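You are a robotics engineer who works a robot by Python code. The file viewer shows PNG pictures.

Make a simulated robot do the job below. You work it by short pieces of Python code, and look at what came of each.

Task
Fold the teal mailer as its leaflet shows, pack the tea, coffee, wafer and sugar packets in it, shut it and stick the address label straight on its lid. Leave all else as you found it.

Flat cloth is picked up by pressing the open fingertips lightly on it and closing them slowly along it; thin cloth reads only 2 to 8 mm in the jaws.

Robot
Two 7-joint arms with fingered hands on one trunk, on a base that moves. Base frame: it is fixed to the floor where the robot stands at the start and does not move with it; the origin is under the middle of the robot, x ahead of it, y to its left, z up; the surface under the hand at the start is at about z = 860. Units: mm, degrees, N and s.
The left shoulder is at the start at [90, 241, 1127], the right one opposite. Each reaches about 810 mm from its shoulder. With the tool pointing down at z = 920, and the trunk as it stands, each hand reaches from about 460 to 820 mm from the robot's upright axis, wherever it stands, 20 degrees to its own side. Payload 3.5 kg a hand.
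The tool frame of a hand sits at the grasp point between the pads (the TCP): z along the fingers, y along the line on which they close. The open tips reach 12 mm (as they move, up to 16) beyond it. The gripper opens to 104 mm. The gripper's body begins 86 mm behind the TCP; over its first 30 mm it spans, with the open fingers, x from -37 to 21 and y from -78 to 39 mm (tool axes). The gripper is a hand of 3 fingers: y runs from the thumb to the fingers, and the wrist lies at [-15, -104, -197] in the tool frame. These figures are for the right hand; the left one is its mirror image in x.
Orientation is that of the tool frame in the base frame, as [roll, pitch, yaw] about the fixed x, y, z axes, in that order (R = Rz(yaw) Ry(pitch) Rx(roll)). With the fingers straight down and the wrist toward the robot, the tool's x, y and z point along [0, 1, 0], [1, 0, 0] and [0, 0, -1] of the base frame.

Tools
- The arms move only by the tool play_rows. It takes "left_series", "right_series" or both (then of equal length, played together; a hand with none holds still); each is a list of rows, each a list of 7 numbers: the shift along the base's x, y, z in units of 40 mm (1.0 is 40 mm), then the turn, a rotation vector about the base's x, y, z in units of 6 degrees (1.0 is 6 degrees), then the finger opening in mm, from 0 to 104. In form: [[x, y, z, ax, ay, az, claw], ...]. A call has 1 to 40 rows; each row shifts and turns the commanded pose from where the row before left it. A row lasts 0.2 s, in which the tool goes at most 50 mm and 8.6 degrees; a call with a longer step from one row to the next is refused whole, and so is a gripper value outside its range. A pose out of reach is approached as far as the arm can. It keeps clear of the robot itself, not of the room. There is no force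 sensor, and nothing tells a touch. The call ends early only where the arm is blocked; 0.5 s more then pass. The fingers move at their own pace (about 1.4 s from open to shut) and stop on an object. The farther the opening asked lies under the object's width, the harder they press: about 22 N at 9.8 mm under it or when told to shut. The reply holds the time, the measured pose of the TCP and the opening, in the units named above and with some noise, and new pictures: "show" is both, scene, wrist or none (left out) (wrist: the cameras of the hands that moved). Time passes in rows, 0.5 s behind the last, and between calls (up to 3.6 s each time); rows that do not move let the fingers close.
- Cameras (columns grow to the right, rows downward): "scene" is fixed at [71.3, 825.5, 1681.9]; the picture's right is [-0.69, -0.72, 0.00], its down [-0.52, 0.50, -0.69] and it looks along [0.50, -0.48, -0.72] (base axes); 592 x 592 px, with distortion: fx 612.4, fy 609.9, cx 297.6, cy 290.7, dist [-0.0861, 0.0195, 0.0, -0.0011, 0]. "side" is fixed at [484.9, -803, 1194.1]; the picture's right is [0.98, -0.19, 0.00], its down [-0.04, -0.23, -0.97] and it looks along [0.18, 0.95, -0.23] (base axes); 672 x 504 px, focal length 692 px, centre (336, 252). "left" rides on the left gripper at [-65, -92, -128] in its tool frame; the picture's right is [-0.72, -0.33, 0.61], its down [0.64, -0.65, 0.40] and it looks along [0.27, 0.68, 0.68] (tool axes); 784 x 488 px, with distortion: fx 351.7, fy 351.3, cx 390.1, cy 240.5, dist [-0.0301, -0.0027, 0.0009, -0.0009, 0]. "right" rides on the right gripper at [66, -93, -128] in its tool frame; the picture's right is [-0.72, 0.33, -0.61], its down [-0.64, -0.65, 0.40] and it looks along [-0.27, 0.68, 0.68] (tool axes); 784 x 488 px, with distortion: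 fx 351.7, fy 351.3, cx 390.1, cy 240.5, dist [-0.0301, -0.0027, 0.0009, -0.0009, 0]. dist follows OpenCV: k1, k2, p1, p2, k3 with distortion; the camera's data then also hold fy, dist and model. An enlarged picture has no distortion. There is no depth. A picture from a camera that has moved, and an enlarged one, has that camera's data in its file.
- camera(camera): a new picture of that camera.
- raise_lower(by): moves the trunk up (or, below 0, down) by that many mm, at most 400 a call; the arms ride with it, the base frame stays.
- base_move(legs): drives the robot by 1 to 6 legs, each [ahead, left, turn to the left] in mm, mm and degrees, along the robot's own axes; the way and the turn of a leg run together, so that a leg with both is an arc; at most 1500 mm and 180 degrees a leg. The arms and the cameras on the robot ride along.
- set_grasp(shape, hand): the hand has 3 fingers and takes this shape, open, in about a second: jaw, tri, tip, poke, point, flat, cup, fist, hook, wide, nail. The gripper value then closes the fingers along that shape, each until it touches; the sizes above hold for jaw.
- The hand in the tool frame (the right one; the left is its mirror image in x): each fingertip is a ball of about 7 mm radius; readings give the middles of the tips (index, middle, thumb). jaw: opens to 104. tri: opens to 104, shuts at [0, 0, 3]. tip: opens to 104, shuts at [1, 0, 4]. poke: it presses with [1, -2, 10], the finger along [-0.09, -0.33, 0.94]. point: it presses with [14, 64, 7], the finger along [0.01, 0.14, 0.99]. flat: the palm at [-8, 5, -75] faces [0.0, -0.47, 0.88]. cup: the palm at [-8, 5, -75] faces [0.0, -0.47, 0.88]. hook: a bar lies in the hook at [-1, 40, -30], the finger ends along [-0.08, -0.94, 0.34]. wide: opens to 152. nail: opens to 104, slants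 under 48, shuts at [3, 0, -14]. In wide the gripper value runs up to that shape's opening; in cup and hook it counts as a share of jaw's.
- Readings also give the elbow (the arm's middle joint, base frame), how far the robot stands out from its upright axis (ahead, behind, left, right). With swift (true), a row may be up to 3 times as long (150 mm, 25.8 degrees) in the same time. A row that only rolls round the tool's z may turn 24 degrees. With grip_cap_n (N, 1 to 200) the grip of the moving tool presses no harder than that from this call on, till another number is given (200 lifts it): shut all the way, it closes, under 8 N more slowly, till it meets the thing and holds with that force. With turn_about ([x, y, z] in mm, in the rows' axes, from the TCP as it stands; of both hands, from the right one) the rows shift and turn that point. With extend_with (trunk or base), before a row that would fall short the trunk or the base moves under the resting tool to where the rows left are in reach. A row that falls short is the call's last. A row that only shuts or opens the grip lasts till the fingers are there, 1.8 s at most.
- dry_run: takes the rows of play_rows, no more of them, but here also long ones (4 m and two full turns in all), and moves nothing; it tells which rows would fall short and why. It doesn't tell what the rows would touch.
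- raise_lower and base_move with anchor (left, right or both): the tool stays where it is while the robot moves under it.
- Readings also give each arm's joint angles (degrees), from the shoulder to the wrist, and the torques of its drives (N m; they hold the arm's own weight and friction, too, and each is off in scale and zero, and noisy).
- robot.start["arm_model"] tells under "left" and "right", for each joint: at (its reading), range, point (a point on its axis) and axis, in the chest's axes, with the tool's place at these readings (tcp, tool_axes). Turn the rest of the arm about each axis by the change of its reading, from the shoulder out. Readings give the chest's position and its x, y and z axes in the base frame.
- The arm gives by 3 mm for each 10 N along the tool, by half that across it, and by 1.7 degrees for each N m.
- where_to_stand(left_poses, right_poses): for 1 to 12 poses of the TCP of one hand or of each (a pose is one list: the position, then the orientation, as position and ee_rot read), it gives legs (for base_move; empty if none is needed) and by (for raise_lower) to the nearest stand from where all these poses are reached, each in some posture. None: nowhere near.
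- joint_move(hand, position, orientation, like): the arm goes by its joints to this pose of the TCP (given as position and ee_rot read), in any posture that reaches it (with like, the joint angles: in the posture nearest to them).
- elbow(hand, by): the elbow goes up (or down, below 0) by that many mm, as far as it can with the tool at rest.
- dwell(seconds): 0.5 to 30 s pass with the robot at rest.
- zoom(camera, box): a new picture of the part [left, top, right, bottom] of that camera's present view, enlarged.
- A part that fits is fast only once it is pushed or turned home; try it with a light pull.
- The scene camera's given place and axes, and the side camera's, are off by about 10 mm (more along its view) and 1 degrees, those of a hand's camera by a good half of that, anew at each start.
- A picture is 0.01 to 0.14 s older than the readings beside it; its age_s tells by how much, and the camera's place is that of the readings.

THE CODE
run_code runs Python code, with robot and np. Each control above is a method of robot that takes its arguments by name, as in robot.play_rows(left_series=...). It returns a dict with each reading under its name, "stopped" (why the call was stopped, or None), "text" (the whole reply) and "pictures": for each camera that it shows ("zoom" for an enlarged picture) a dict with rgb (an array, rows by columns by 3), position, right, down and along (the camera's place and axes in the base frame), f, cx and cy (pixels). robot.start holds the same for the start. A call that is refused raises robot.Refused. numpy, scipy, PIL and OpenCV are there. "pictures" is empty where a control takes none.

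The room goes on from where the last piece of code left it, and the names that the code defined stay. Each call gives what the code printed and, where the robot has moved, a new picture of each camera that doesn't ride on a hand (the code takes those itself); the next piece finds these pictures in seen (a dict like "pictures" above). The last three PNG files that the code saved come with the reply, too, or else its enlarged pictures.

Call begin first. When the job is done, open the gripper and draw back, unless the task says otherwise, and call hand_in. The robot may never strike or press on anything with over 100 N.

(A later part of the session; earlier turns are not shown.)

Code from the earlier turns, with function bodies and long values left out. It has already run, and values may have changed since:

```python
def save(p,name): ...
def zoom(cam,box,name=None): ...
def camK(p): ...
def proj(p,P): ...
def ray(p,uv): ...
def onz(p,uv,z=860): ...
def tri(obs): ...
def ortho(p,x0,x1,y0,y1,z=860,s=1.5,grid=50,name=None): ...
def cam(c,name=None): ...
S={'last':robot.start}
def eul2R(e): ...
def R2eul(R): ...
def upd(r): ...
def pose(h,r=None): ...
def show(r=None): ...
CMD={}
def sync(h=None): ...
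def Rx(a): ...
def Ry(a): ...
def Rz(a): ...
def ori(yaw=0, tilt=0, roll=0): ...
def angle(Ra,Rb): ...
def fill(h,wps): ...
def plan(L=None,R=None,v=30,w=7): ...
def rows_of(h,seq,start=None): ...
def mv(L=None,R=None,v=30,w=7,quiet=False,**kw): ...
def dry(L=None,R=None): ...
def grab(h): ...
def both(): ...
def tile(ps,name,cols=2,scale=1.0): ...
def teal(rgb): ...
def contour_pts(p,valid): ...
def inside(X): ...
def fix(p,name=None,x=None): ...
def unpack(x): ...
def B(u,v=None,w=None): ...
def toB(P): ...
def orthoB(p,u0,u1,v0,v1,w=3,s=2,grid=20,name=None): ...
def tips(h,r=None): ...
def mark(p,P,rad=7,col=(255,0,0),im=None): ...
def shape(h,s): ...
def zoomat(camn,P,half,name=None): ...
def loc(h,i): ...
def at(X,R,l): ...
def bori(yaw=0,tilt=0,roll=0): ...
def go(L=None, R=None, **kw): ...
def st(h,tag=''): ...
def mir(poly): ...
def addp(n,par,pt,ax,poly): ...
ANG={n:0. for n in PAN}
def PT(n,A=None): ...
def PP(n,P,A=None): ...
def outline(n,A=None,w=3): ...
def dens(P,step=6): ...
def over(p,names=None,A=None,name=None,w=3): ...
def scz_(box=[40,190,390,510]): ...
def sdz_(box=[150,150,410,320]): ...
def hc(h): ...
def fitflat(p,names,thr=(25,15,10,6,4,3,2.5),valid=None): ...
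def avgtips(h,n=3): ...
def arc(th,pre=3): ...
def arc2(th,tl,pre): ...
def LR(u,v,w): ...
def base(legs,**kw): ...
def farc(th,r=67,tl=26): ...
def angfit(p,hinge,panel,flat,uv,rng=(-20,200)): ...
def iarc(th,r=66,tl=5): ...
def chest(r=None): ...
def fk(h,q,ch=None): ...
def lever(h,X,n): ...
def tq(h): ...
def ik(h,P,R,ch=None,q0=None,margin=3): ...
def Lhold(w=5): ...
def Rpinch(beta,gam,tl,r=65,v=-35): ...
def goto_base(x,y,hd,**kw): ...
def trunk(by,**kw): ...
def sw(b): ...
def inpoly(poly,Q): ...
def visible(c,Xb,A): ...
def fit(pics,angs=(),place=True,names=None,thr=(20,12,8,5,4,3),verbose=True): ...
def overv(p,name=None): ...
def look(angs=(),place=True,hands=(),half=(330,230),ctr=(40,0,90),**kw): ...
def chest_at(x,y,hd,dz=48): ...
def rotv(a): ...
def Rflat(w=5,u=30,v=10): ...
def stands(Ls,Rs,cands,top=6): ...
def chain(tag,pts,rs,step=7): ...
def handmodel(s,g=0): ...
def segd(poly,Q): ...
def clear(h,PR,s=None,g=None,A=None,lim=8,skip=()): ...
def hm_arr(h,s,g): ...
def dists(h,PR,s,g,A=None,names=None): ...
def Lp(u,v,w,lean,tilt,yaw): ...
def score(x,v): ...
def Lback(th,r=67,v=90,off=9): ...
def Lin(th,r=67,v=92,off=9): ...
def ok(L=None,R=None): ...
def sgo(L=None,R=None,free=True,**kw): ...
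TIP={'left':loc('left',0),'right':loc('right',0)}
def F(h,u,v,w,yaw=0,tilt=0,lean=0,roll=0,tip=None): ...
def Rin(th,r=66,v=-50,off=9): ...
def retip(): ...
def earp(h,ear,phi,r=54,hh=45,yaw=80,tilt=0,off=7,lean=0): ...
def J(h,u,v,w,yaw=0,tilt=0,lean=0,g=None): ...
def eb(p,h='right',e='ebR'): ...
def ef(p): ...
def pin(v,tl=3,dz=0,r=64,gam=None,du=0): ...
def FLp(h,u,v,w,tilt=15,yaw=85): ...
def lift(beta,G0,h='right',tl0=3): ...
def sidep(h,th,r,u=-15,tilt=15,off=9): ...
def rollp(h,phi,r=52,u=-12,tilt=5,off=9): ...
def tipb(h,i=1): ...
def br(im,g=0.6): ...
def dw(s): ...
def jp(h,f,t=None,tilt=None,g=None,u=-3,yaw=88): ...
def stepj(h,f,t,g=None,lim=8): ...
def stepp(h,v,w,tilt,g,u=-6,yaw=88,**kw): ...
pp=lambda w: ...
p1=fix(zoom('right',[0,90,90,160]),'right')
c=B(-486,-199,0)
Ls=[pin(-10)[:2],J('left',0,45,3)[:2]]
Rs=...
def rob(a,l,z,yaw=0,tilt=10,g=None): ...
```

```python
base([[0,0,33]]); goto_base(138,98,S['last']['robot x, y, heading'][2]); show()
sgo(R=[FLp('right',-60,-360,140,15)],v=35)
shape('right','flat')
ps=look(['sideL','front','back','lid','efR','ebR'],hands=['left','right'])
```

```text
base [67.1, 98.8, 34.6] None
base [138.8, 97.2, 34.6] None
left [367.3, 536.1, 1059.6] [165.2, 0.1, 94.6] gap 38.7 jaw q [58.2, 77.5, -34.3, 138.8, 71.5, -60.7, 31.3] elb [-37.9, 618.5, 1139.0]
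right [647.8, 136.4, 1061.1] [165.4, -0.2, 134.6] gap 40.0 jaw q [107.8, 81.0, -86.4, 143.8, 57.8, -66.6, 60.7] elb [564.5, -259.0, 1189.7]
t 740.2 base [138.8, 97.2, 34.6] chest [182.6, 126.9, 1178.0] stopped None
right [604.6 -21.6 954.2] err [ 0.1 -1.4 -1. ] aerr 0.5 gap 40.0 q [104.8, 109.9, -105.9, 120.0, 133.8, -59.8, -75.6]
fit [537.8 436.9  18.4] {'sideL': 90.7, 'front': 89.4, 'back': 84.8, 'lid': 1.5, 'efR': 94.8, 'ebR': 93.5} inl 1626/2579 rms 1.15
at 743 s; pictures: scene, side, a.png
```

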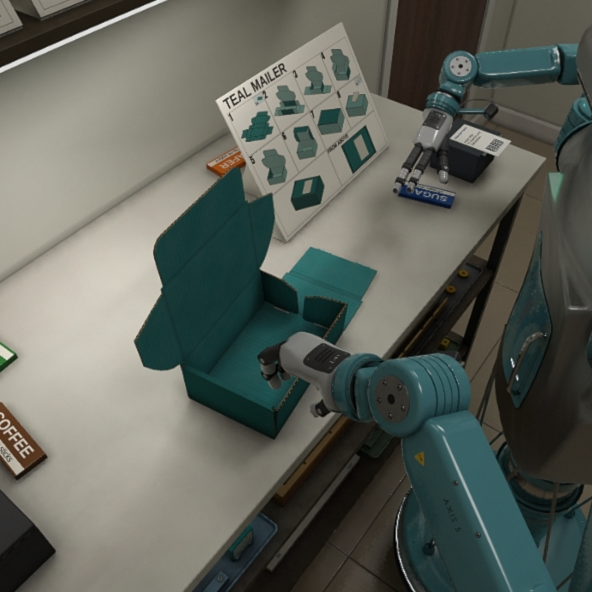

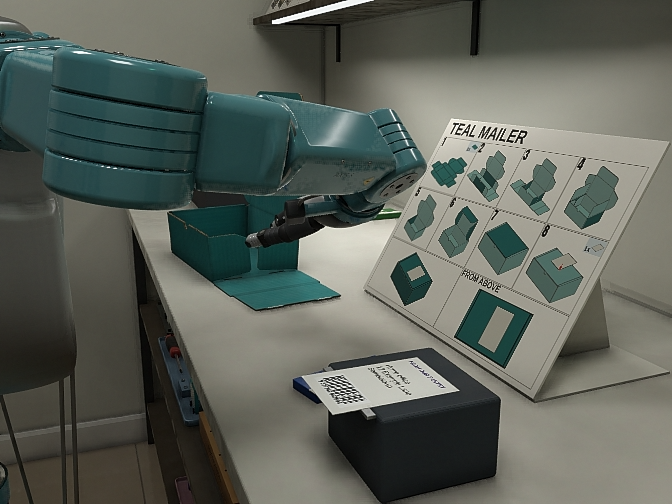

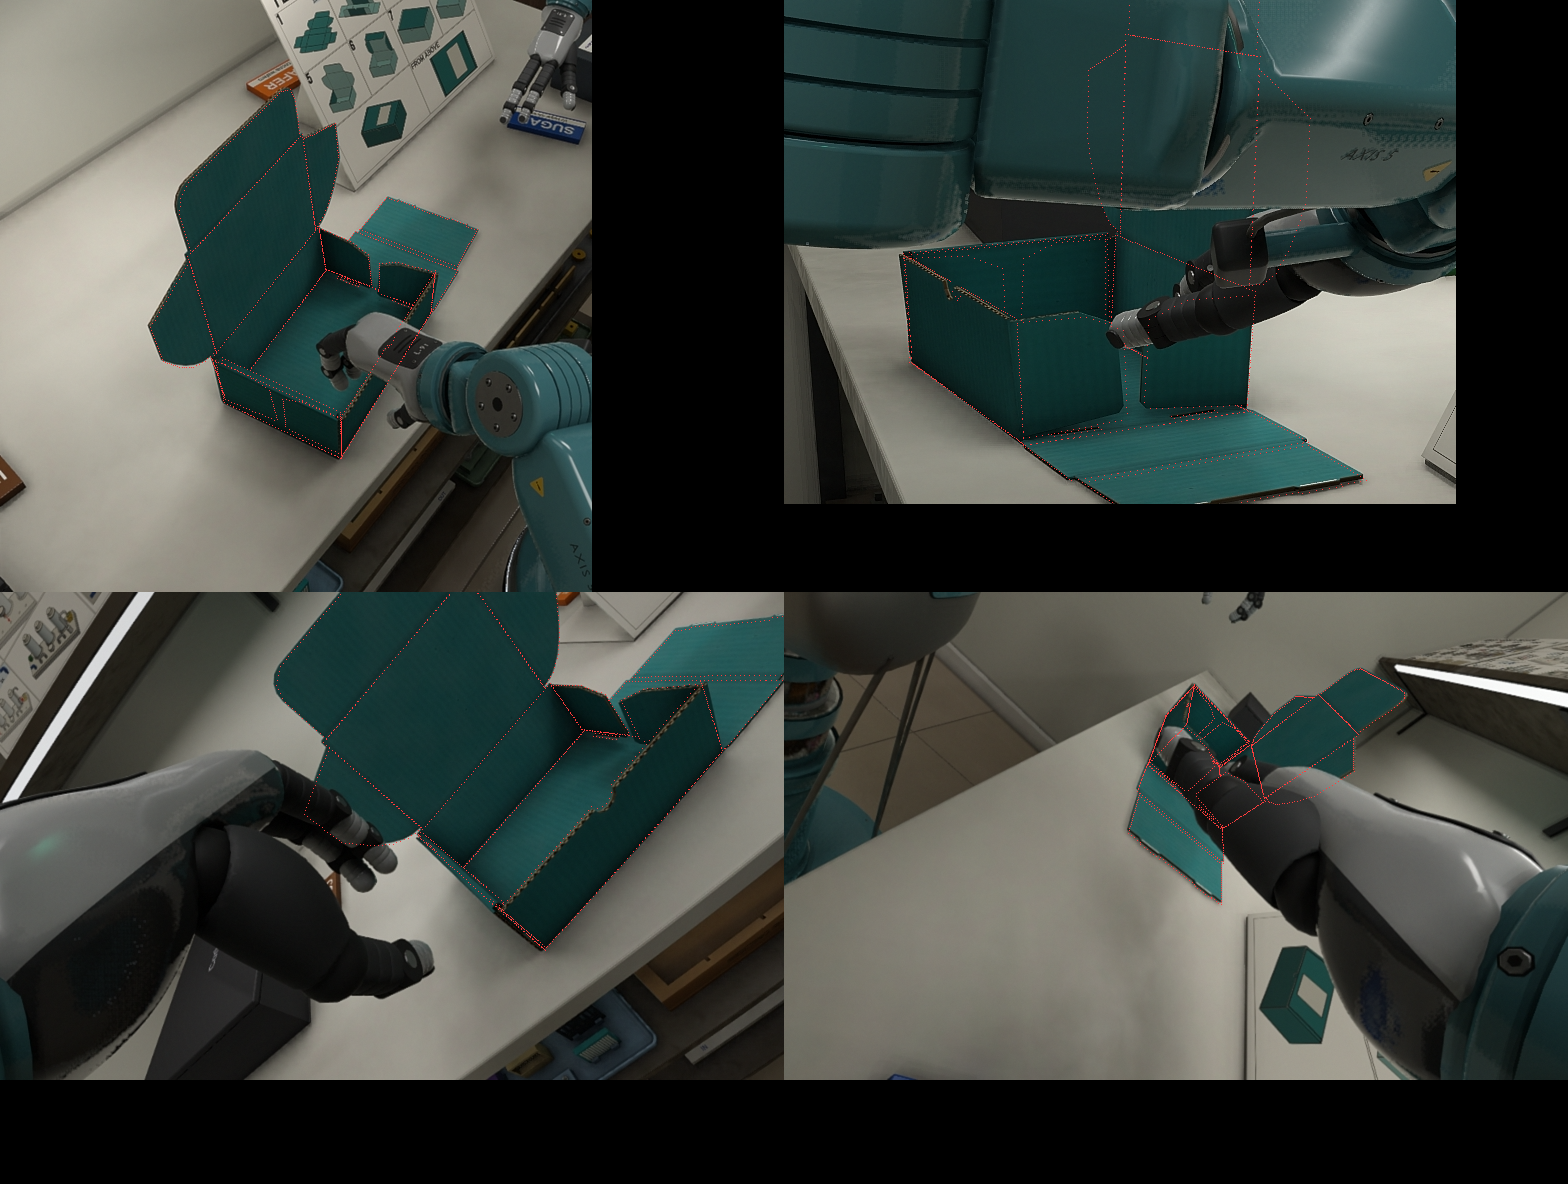

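```python
retip() if False else None
print(loc('right',1))
TIP['right']=np.array([-10.8,105.8,-19.1])
ANG['front']=88.5
pl=pin(-36); print(clear('left',pl,g=24))
sgo(L=[pin(-36,dz=90)+(26,)],R=[FLp('right',-48,-312,60)],v=30)
sgo(L=[pin(-36,dz=35)+(26,)],R=[FLp('right',-48,-305,17)],v=12)
print(tipb('right',0),tipb('right',1),[tipb('left',i) for i in range(3)])
ps=look(['front'],hands=['left','right'])
```

```text
[-10.9  98.2 -11.9]

left [ 475.6  377.6 1018.3] err [-0.1 -0.8 -1.2] aerr 0.4 gap 26.8 q [81.2, 24.5, -65.1, 128.6, 46.6, -104.2, 70.2]
right [603.2  29.  878.2] err [0.6 0.4 3. ] aerr 0.2 gap 0.0 q [99.7, 97.3, -118.5, 118.3, 134.4, -40.2, -82.6]
left [476.1 378.9 964.3] err [ 0.4  0.5 -0.2] aerr 0.6 gap 26.8 q [74.6, 27.2, -70.2, 129.6, 38.1, -98.5, 70.0]
right [599.9  37.4 830.7] err [-0.5  2.1 -1.5] aerr 0.2 gap 0.0 q [95.4, 90.7, -124.4, 113.8, 143.4, -32.4, -95.1]
[ -71.9 -312.5   17.8] [ -47.8 -302.2   14.7] [array([-57.5, -41.8, 100.5]), array([-57. , -24.8, 101.3]), array([-96.8, -35.2,  99.5])]
fit [537.4 437.7  18.3] {'front': 89.3} inl 1467/2408 rms 1.18
at 748 s; pictures: scene, side, a.png
```

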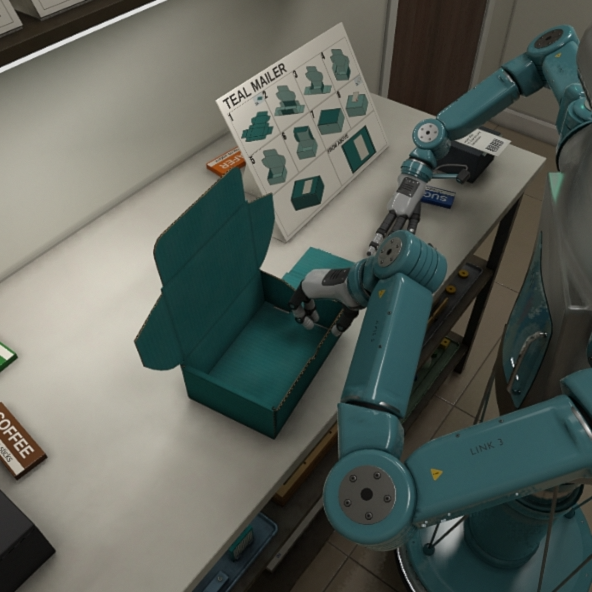

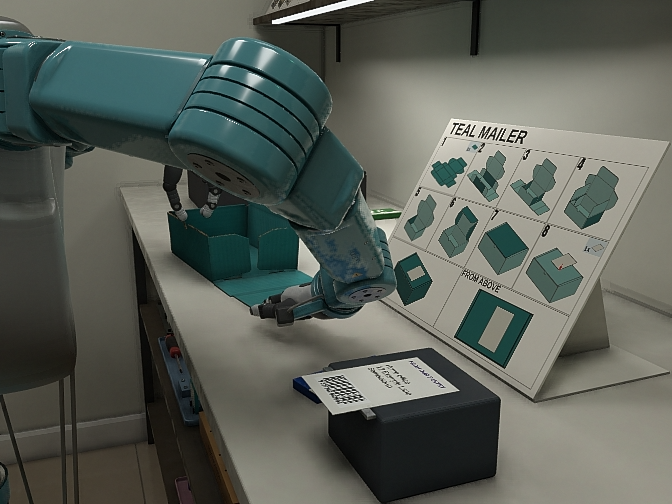

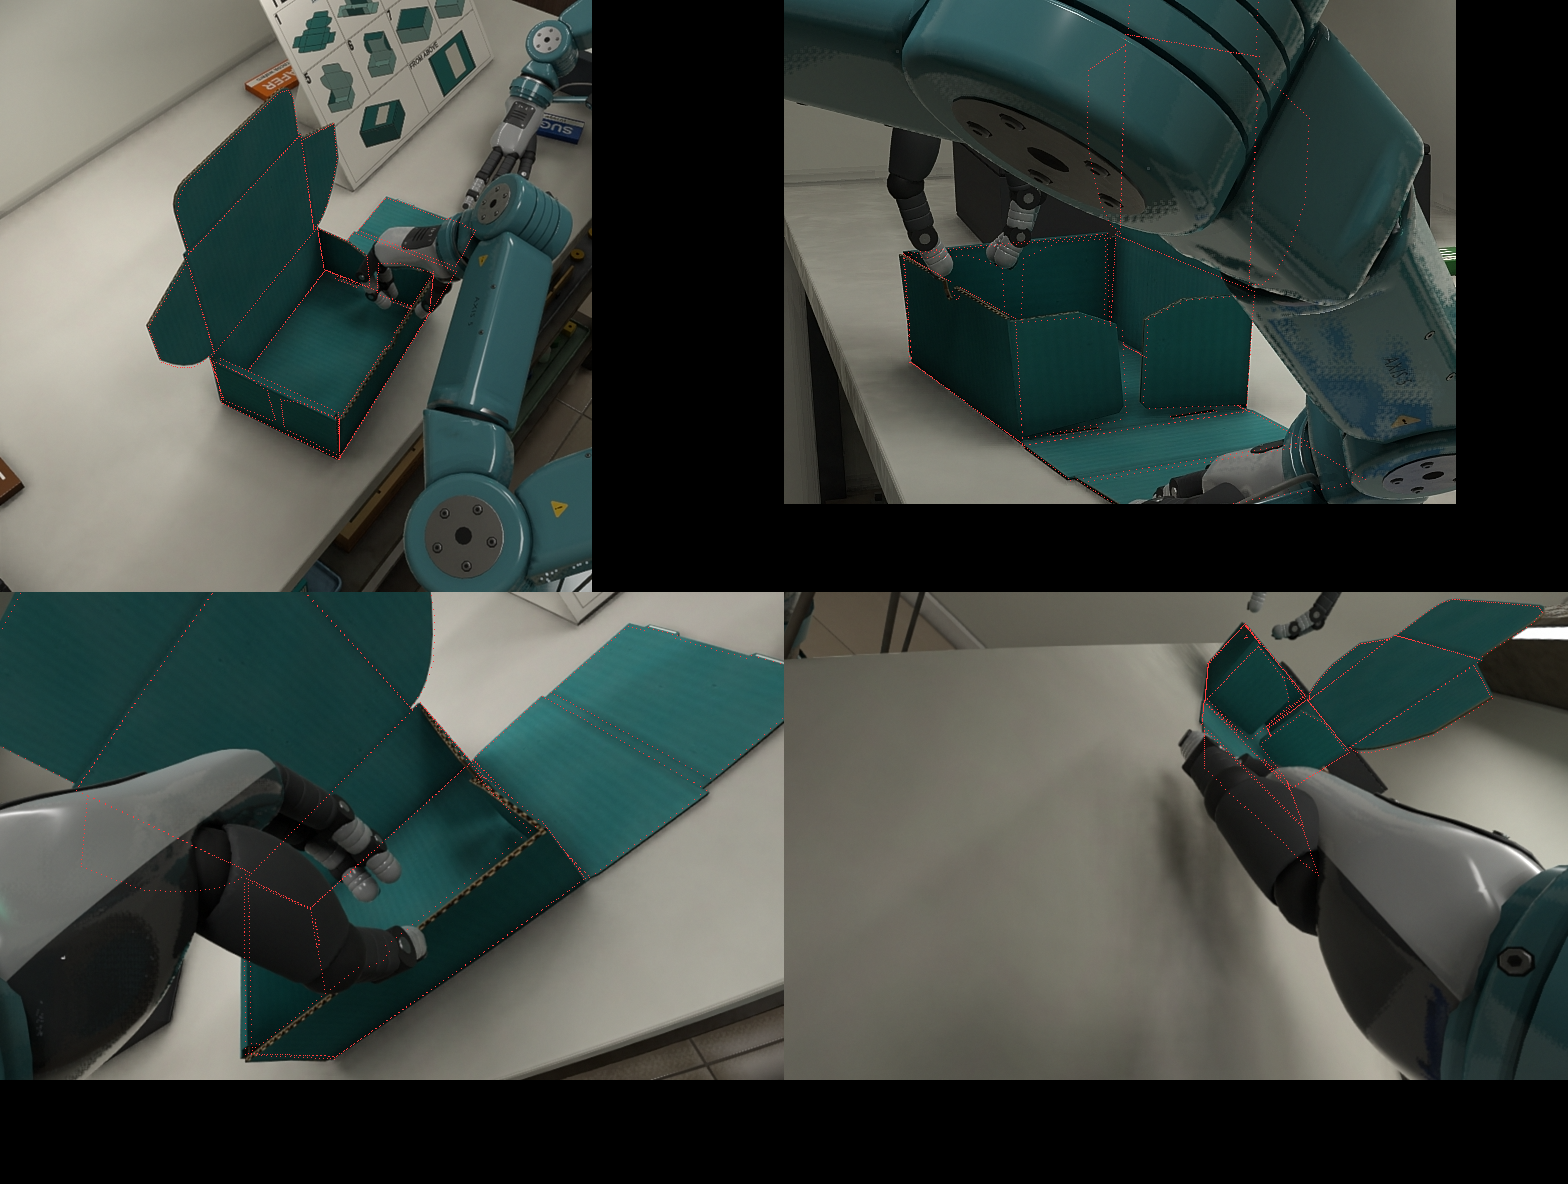

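```python
print(loc('right',1))
sgo(L=[pin(-36)+(26,)],v=12)
mv(L=[pin(-36)+(0,)],grip_cap_n=22); dw(0.5); print(S['last']['left_finger_gap'])
G0=toB(CMD['left']['p']+CMD['left']['R']@np.array([0,-1,3])); print(G0)
sgo(L=[lift(b,G0)+(0,) for b in (5,10,15,19)],free=False,v=8)
ims=[zoomat('scene',B(0,-120,50),300),hc('left'),hc('right')]
tile([i['rgb'] for i in ims],'a.png')
```

```text
[-10.5 106.2 -18.3]
left [476.  378.5 930. ] err [-0.1 -1.   0.5] aerr 0.5 gap 26.8 q [71.6, 28.1, -74.4, 128.1, 33.2, -94.6, 70.3]
left [475.9 378.4 930.4] err [-0.2 -1.1  0.9] aerr 0.5 gap 0.0 q [71.6, 28.1, -74.4, 128.1, 33.2, -94.6, 70.3]
0.0
[-77.3 -36.   65.5]
left [503.9 389.7 975.7] err [-1.   0.7 -0.1] aerr 0.3 gap 0.0 q [79.5, 21.3, -66.4, 112.7, 52.1, -99.6, 62.1]
at 753 s; pictures: scene, side, a.png
```

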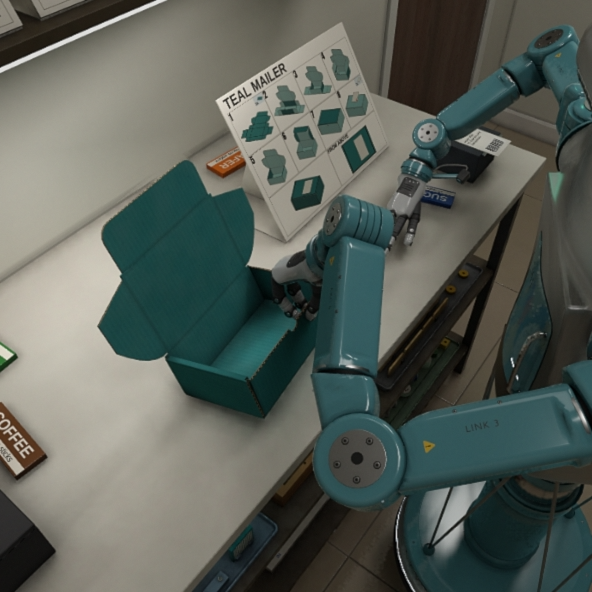

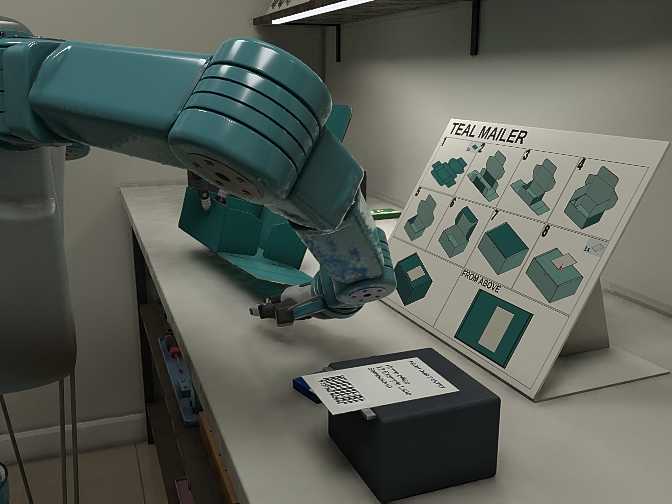

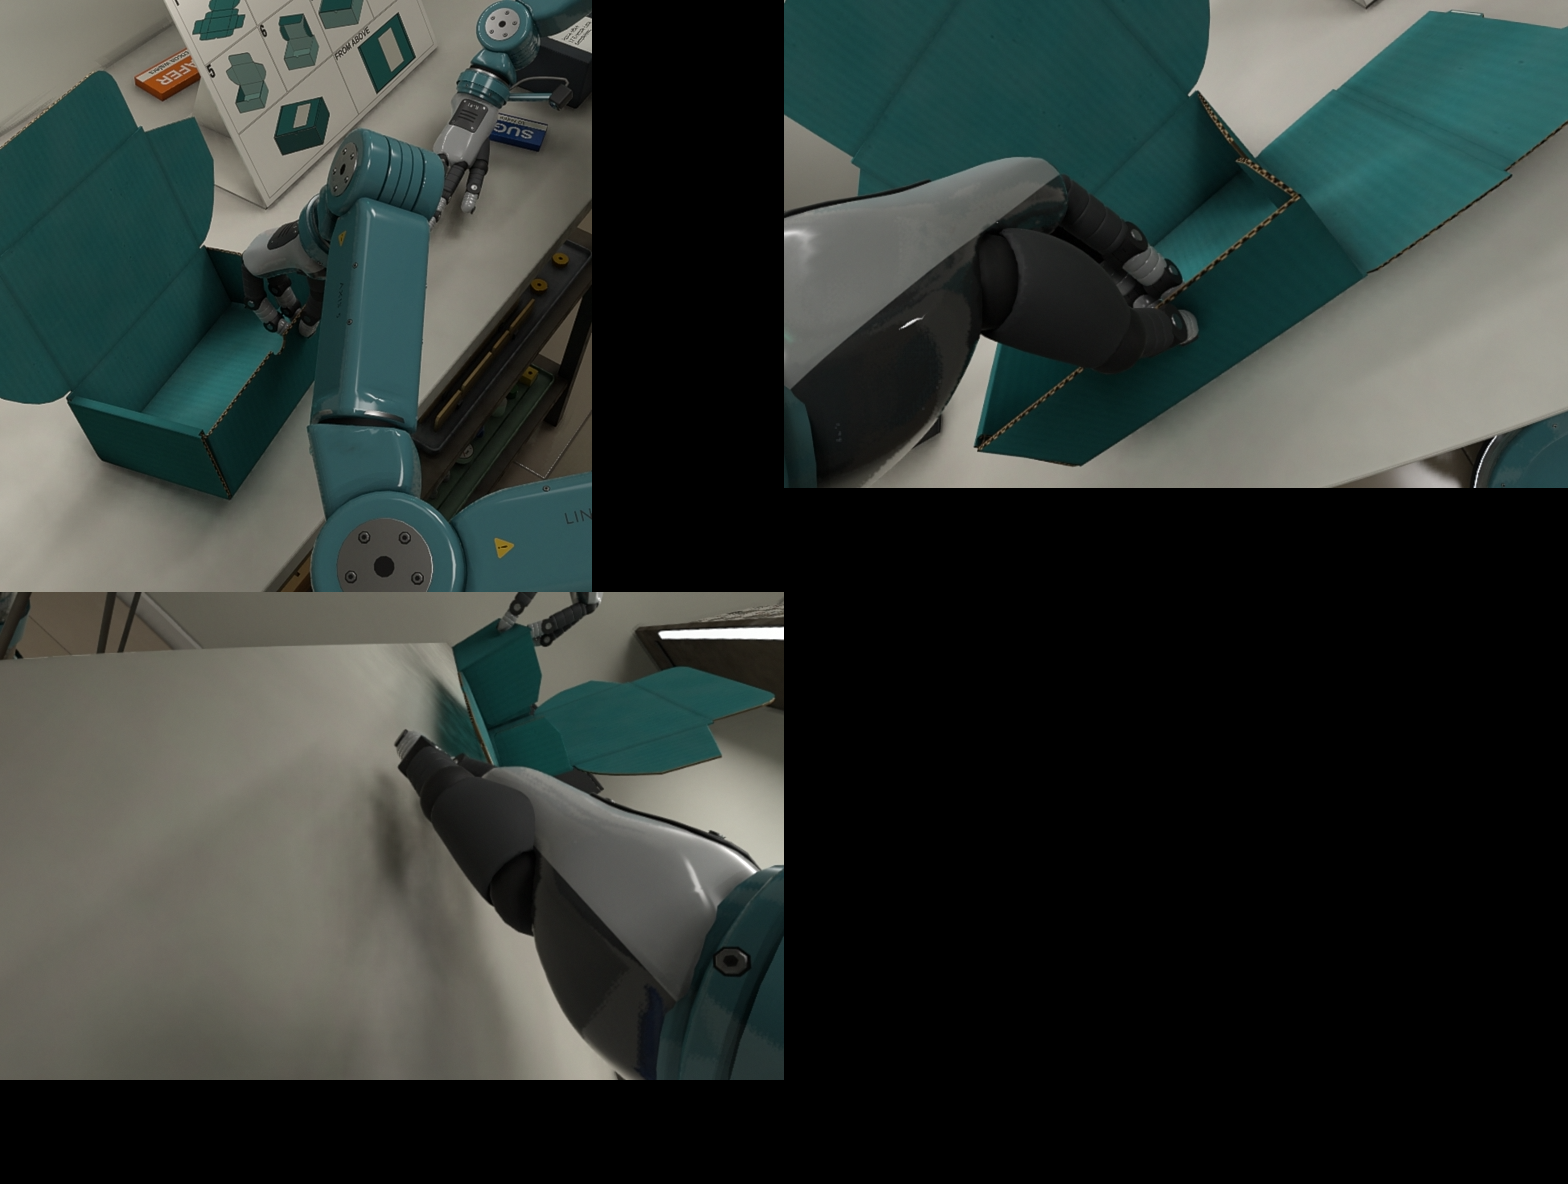

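```python
sgo(R=[FLp('right',-46,-250,16)],free=False,v=12)
q=hc('left')
sgo(L=[lift(b,G0)+(0,) for b in (14,9,4,0)],R=[FLp('right',-44,-246,19),FLp('right',-41,-243,22),FLp('right',-38,-240,26),FLp('right',-35,-237,28)],free=False,v=5)
mv(L=[lift(0,G0)+(26,)],grip_cap_n=200); dw(0.5)
ANG.update(sideR=16,topR=3,inR=8)
ps=look(['sideR','inR','front'],hands=['left','right'])
```

```text
right [581.3  89.3 828.9] err [-2.8  0.6 -2.3] aerr 0.4 gap 0.0 q [94.1, 82.8, -124.0, 118.4, 137.1, -22.1, -84.1]
left [474.8 377.6 930.7] err [-1.3 -1.9  1.2] aerr 0.6 gap 0.0 q [71.6, 28.2, -74.4, 128.0, 33.5, -94.6, 70.9]
right [590.  105.4 840.7] err [-0.5  0.9 -2.5] aerr 0.3 gap 0.0 q [95.9, 80.6, -123.3, 117.8, 135.0, -22.3, -79.2]
left [474.9 377.9 930.6] err [-1.2 -1.6  1.1] aerr 0.6 gap 24.4 q [71.6, 28.2, -74.4, 127.9, 33.5, -94.6, 70.8]
fit [540.  446.1  19.4] {'sideR': 16.2, 'inR': 7.6, 'front': 90.8} inl 793/2165 rms 1.26
at 759 s; pictures: scene, side, a.png
```

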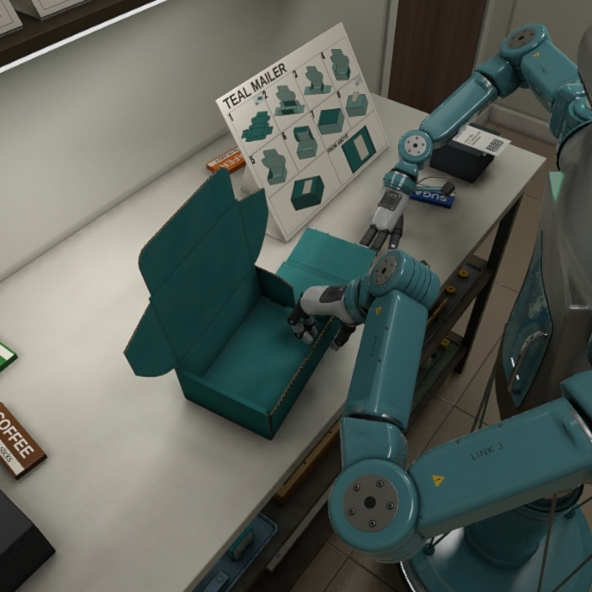

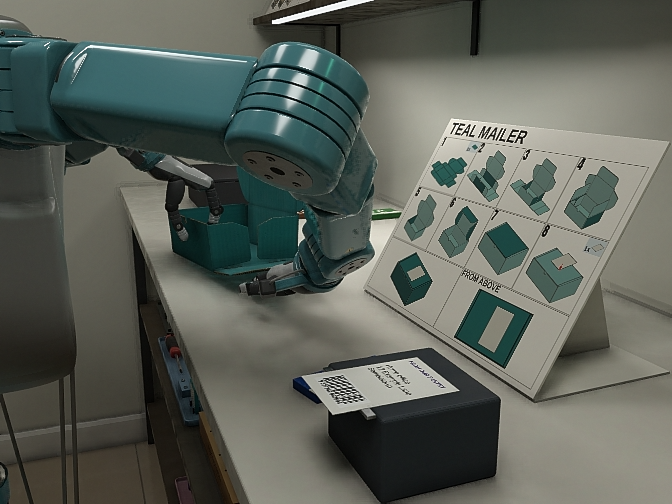

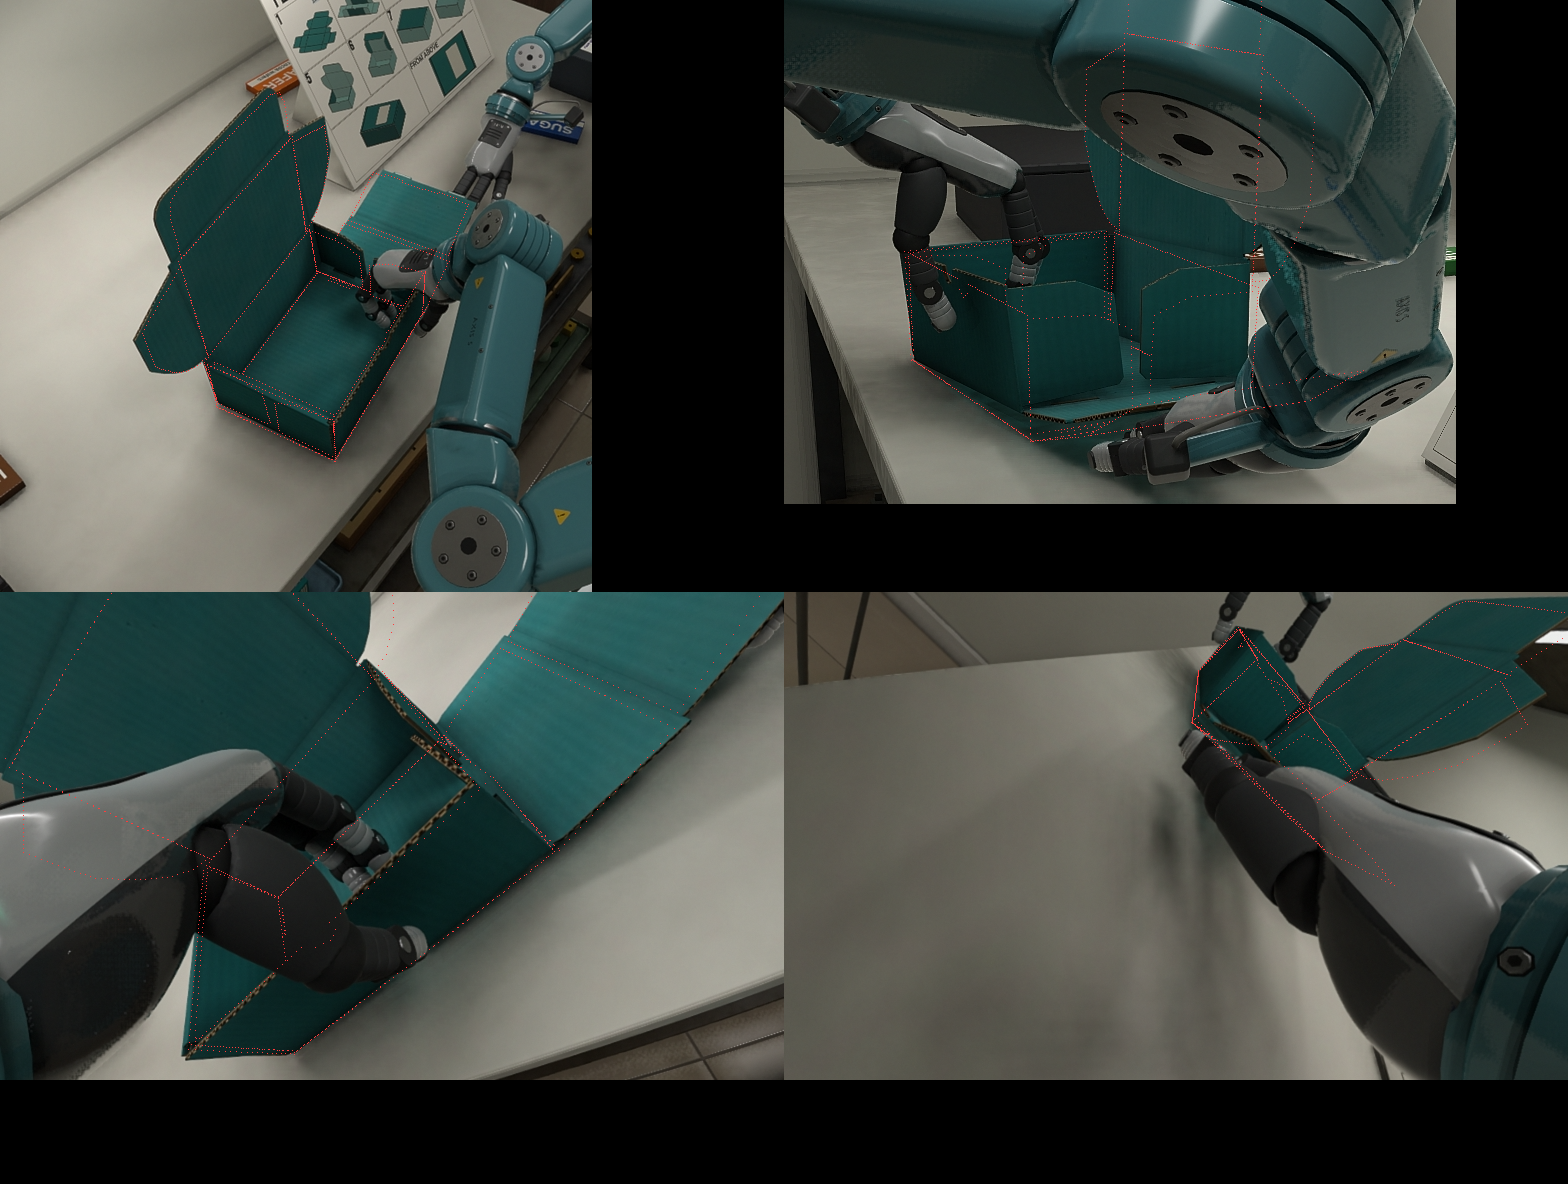

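```python
p0=pose('left')[0]
sgo(L=[(p0+[0,0,55],CMD['left']['R'],26),J('left',-30,10,130,0,0,g=60),J('left',0,40,110,0,0,g=92)],v=20)
sgo(L=[J('left',0,40,35,0,0,g=92)],v=15)
for w in (18,10,5,2.5):
    mv(L=[J('left',0,40,w,0,0,g=92)],v=5,quiet=True); print(w,toB(pose('left')[0]))
ps=look(['sideR','inR','front','efR','ebR'],hands=['left','right'])
```

```text
left [526.9 485.8 969.8] err [ 0.2  2.  -1.2] aerr 0.6 gap 92.2 q [77.3, 32.9, -65.3, 109.2, 46.6, -84.9, 51.6]
left [526.1 484.  897.1] err [-0.6  0.2  1.1] aerr 0.2 gap 93.0 q [69.2, 33.2, -68.6, 107.0, 38.8, -77.3, 52.4]
18 [ 0.5 39.5 18.8]
10 [-0.5 37.7 13.5]
5 [ 0.8 39.5 11.9]
2.5 [ 1.  39.2 11.9]
fit [539.  444.2  17.6] {'sideR': 15.9, 'inR': 6.5, 'front': 87.1, 'efR': 97.8, 'ebR': 95.5} inl 1266/2066 rms 1.20
at 767 s; pictures: scene, side, a.png
```

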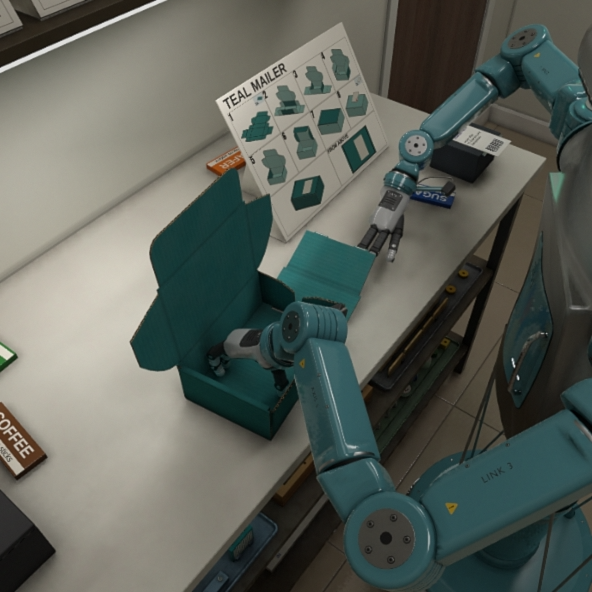

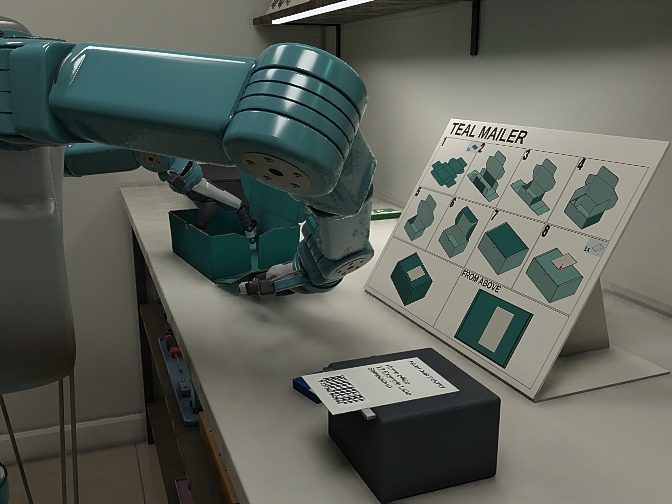

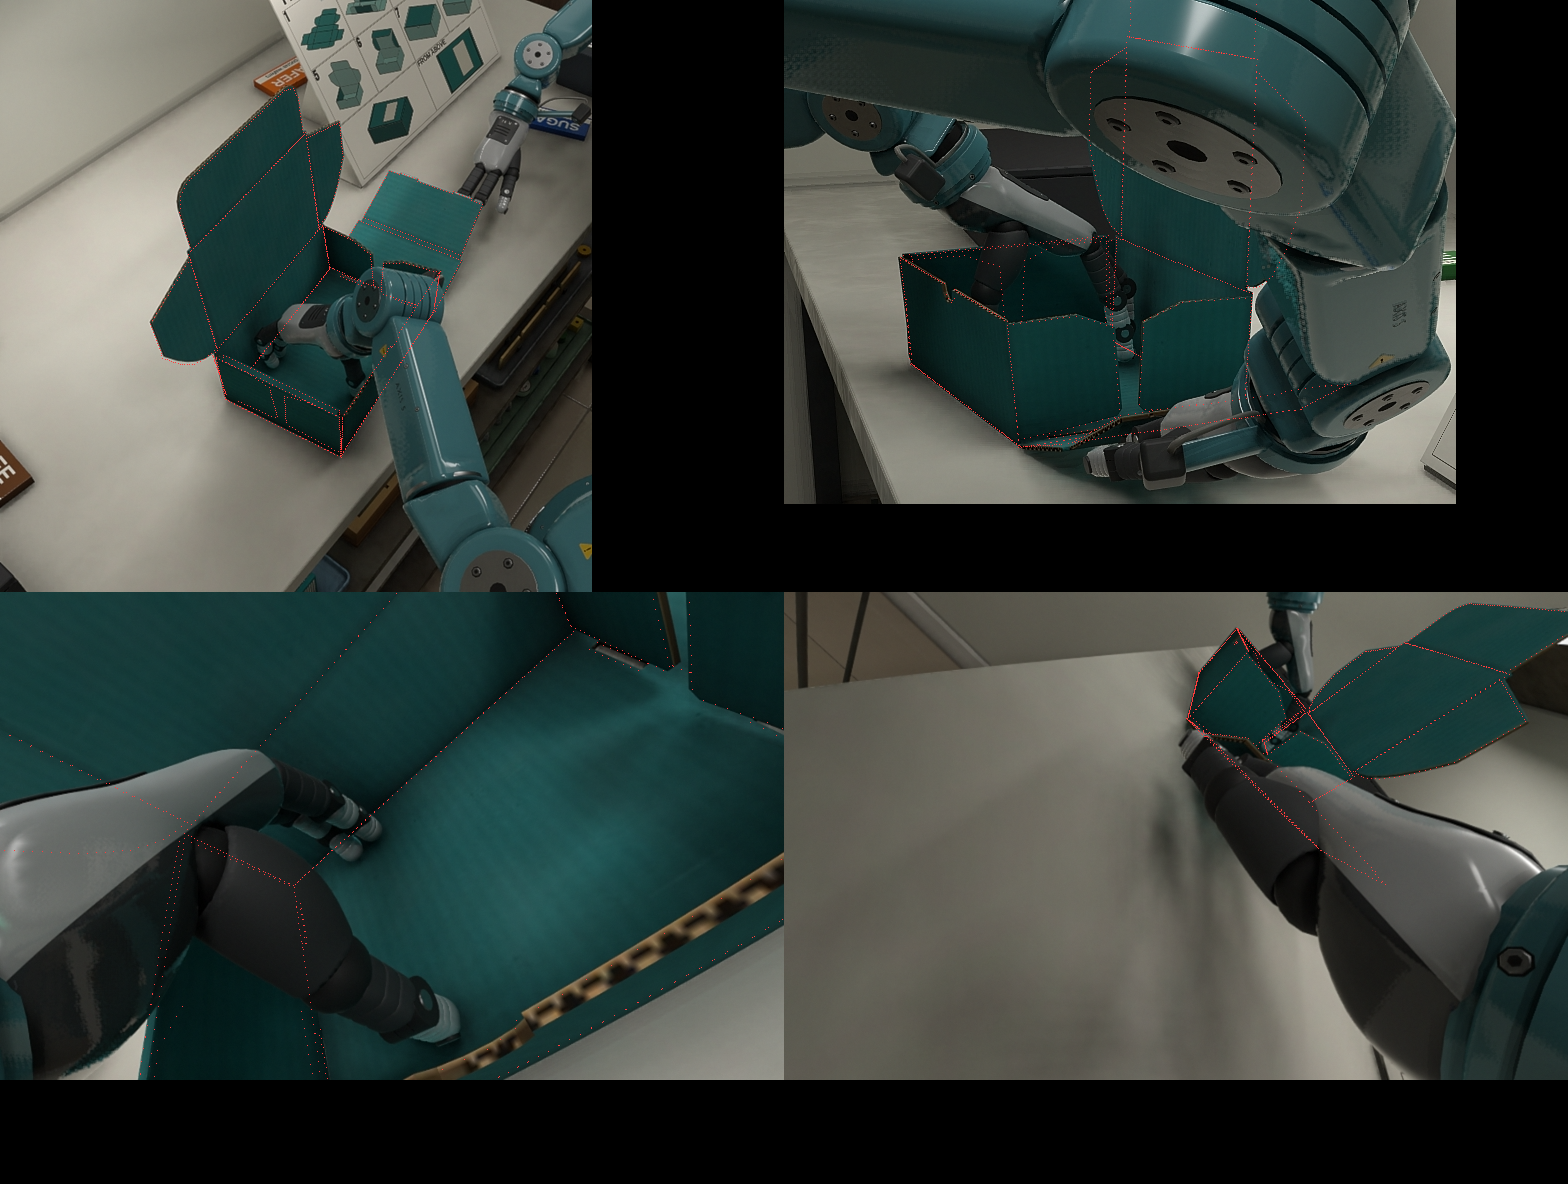

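```python
print(tipb('right'))
wp=[sidep('right',th,r,tilt=tl) for th,r,tl in [(20,118,15),(28,100,15),(36,80,15),(45,66,12),(60,66,8),(75,66,5),(85,66,5)]]
sgo(R=wp,free=False,v=13)
ANG.update(sideR=84,topR=1,inR=0)
ps=look(['sideR','inR','front','efR','ebR'],hands=['left','right'])
```

```text
[ -36.6 -242.1   26. ]
right [574.6 210.5 898.6] err [-2.1  1.  -0.6] aerr 0.5 gap 0.0 q [110.5, 58.5, -123.2, 121.6, 90.7, -25.8, -10.6]
fit [539.2 442.9  18. ] {'sideR': 89.6, 'inR': 5.3, 'front': 89.1, 'efR': 99.9, 'ebR': 97.8} inl 961/1678 rms 1.16
at 770 s; pictures: scene, side, a.png
```

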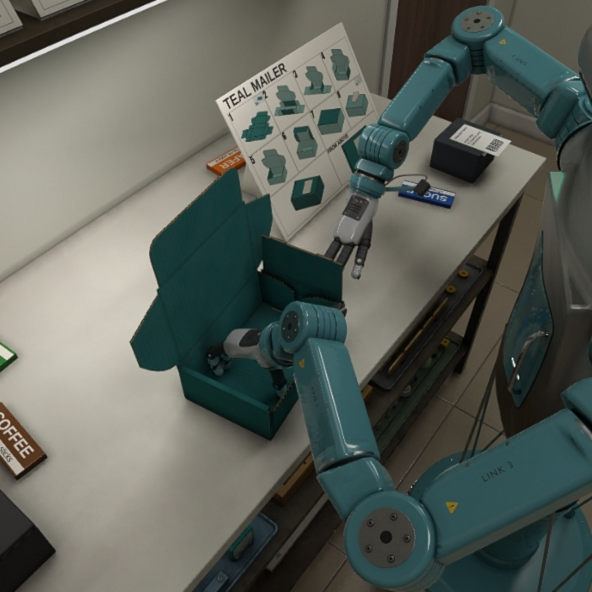

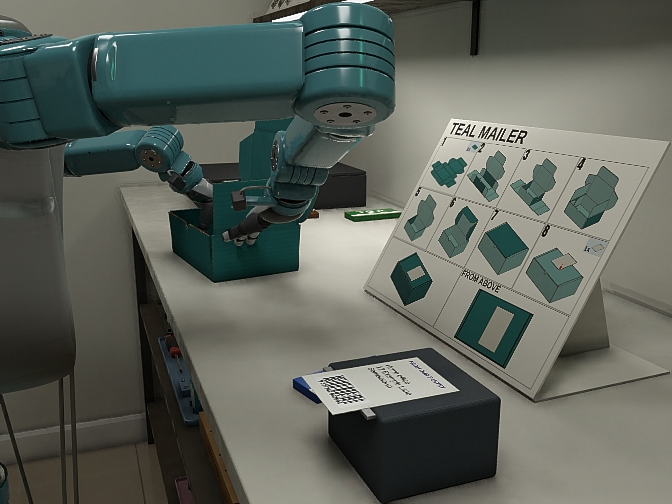

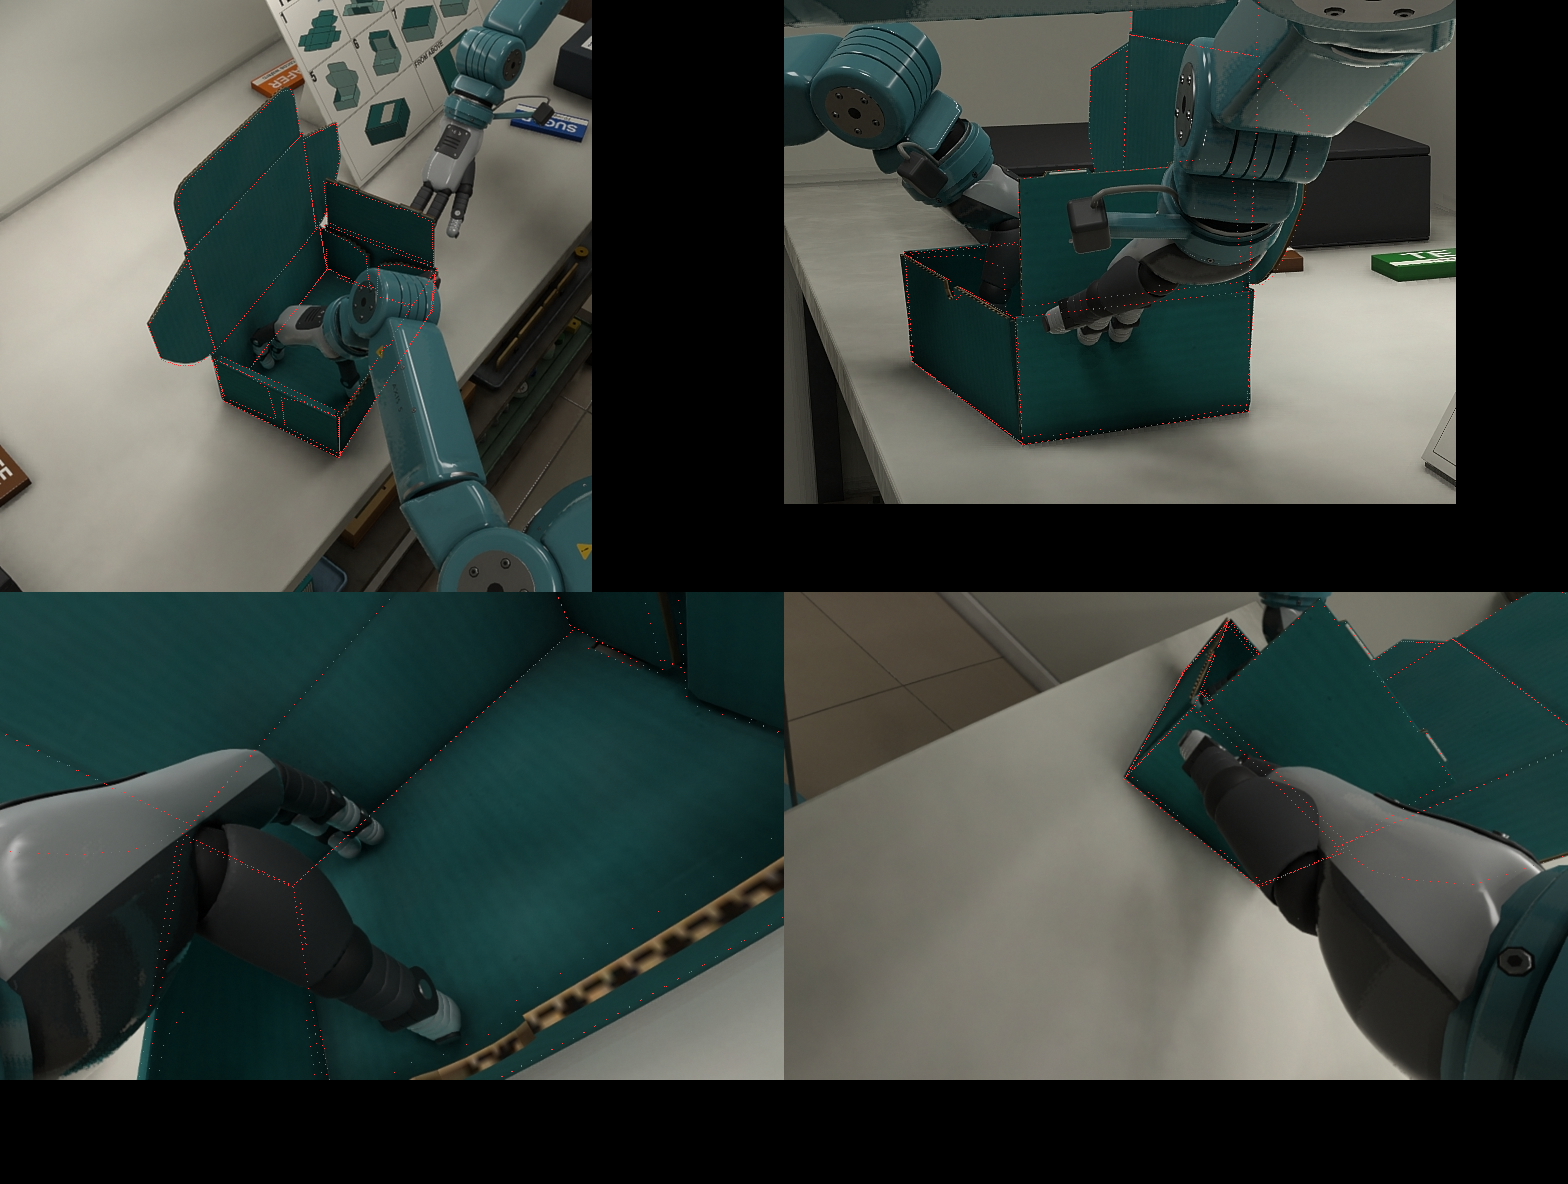

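```python
print(tipb('right',0),tipb('right',1))
wp=[FLp('right',-14,-133,80,5),FLp('right',-12,-131,135,5),FLp('right',-12,-112,140,5),FLp('right',-12,-93,136,3),FLp('right',-12,-79,123,0),FLp('right',-12,-76,110,-2),FLp('right',-12,-78,97,-5)]
sgo(R=wp,free=False,v=10); dw(2)
ANG.update(sideR=89,topR=45,inR=36)
ps=look(['sideR','topR','inR'],hands=['left','right'])
sgo(R=[FLp('right',-12,-90,115,-3),FLp('right',-12,-110,150,0),FLp('right',-12,-160,195,5)],free=False,v=15)
shape('right','jaw')
ANG.update(sideR=70,topR=38,inR=18)
ps=look(['sideR','topR','inR','efR','ebR'],hands=['left','right'])
```

```text
[ -41.1 -138.5   69.8] [ -16.7 -129.8   67.1]
right [565.5 260.  949.7] err [0.1 1.8 1.5] aerr 0.6 gap 0.0 q [118.2, 43.2, -119.3, 116.0, 96.5, -37.6, -0.3]
fit [539.6 442.5  18. ] {'sideR': 91.9, 'topR': 41.7, 'inR': 33.3} inl 961/1703 rms 1.13
right [ 588.3  183.9 1026.2] err [-1.9  0.8 -1.6] aerr 0.2 gap 0.0 q [122.9, 67.8, -111.0, 123.7, 111.6, -46.3, -20.1]
fit [539.  443.4  17.9] {'sideR': 67.1, 'topR': 42.6, 'inR': 7.2, 'efR': 99.8, 'ebR': 97.0} inl 1035/1916 rms 1.30
at 779 s; pictures: scene, side, a.png
```

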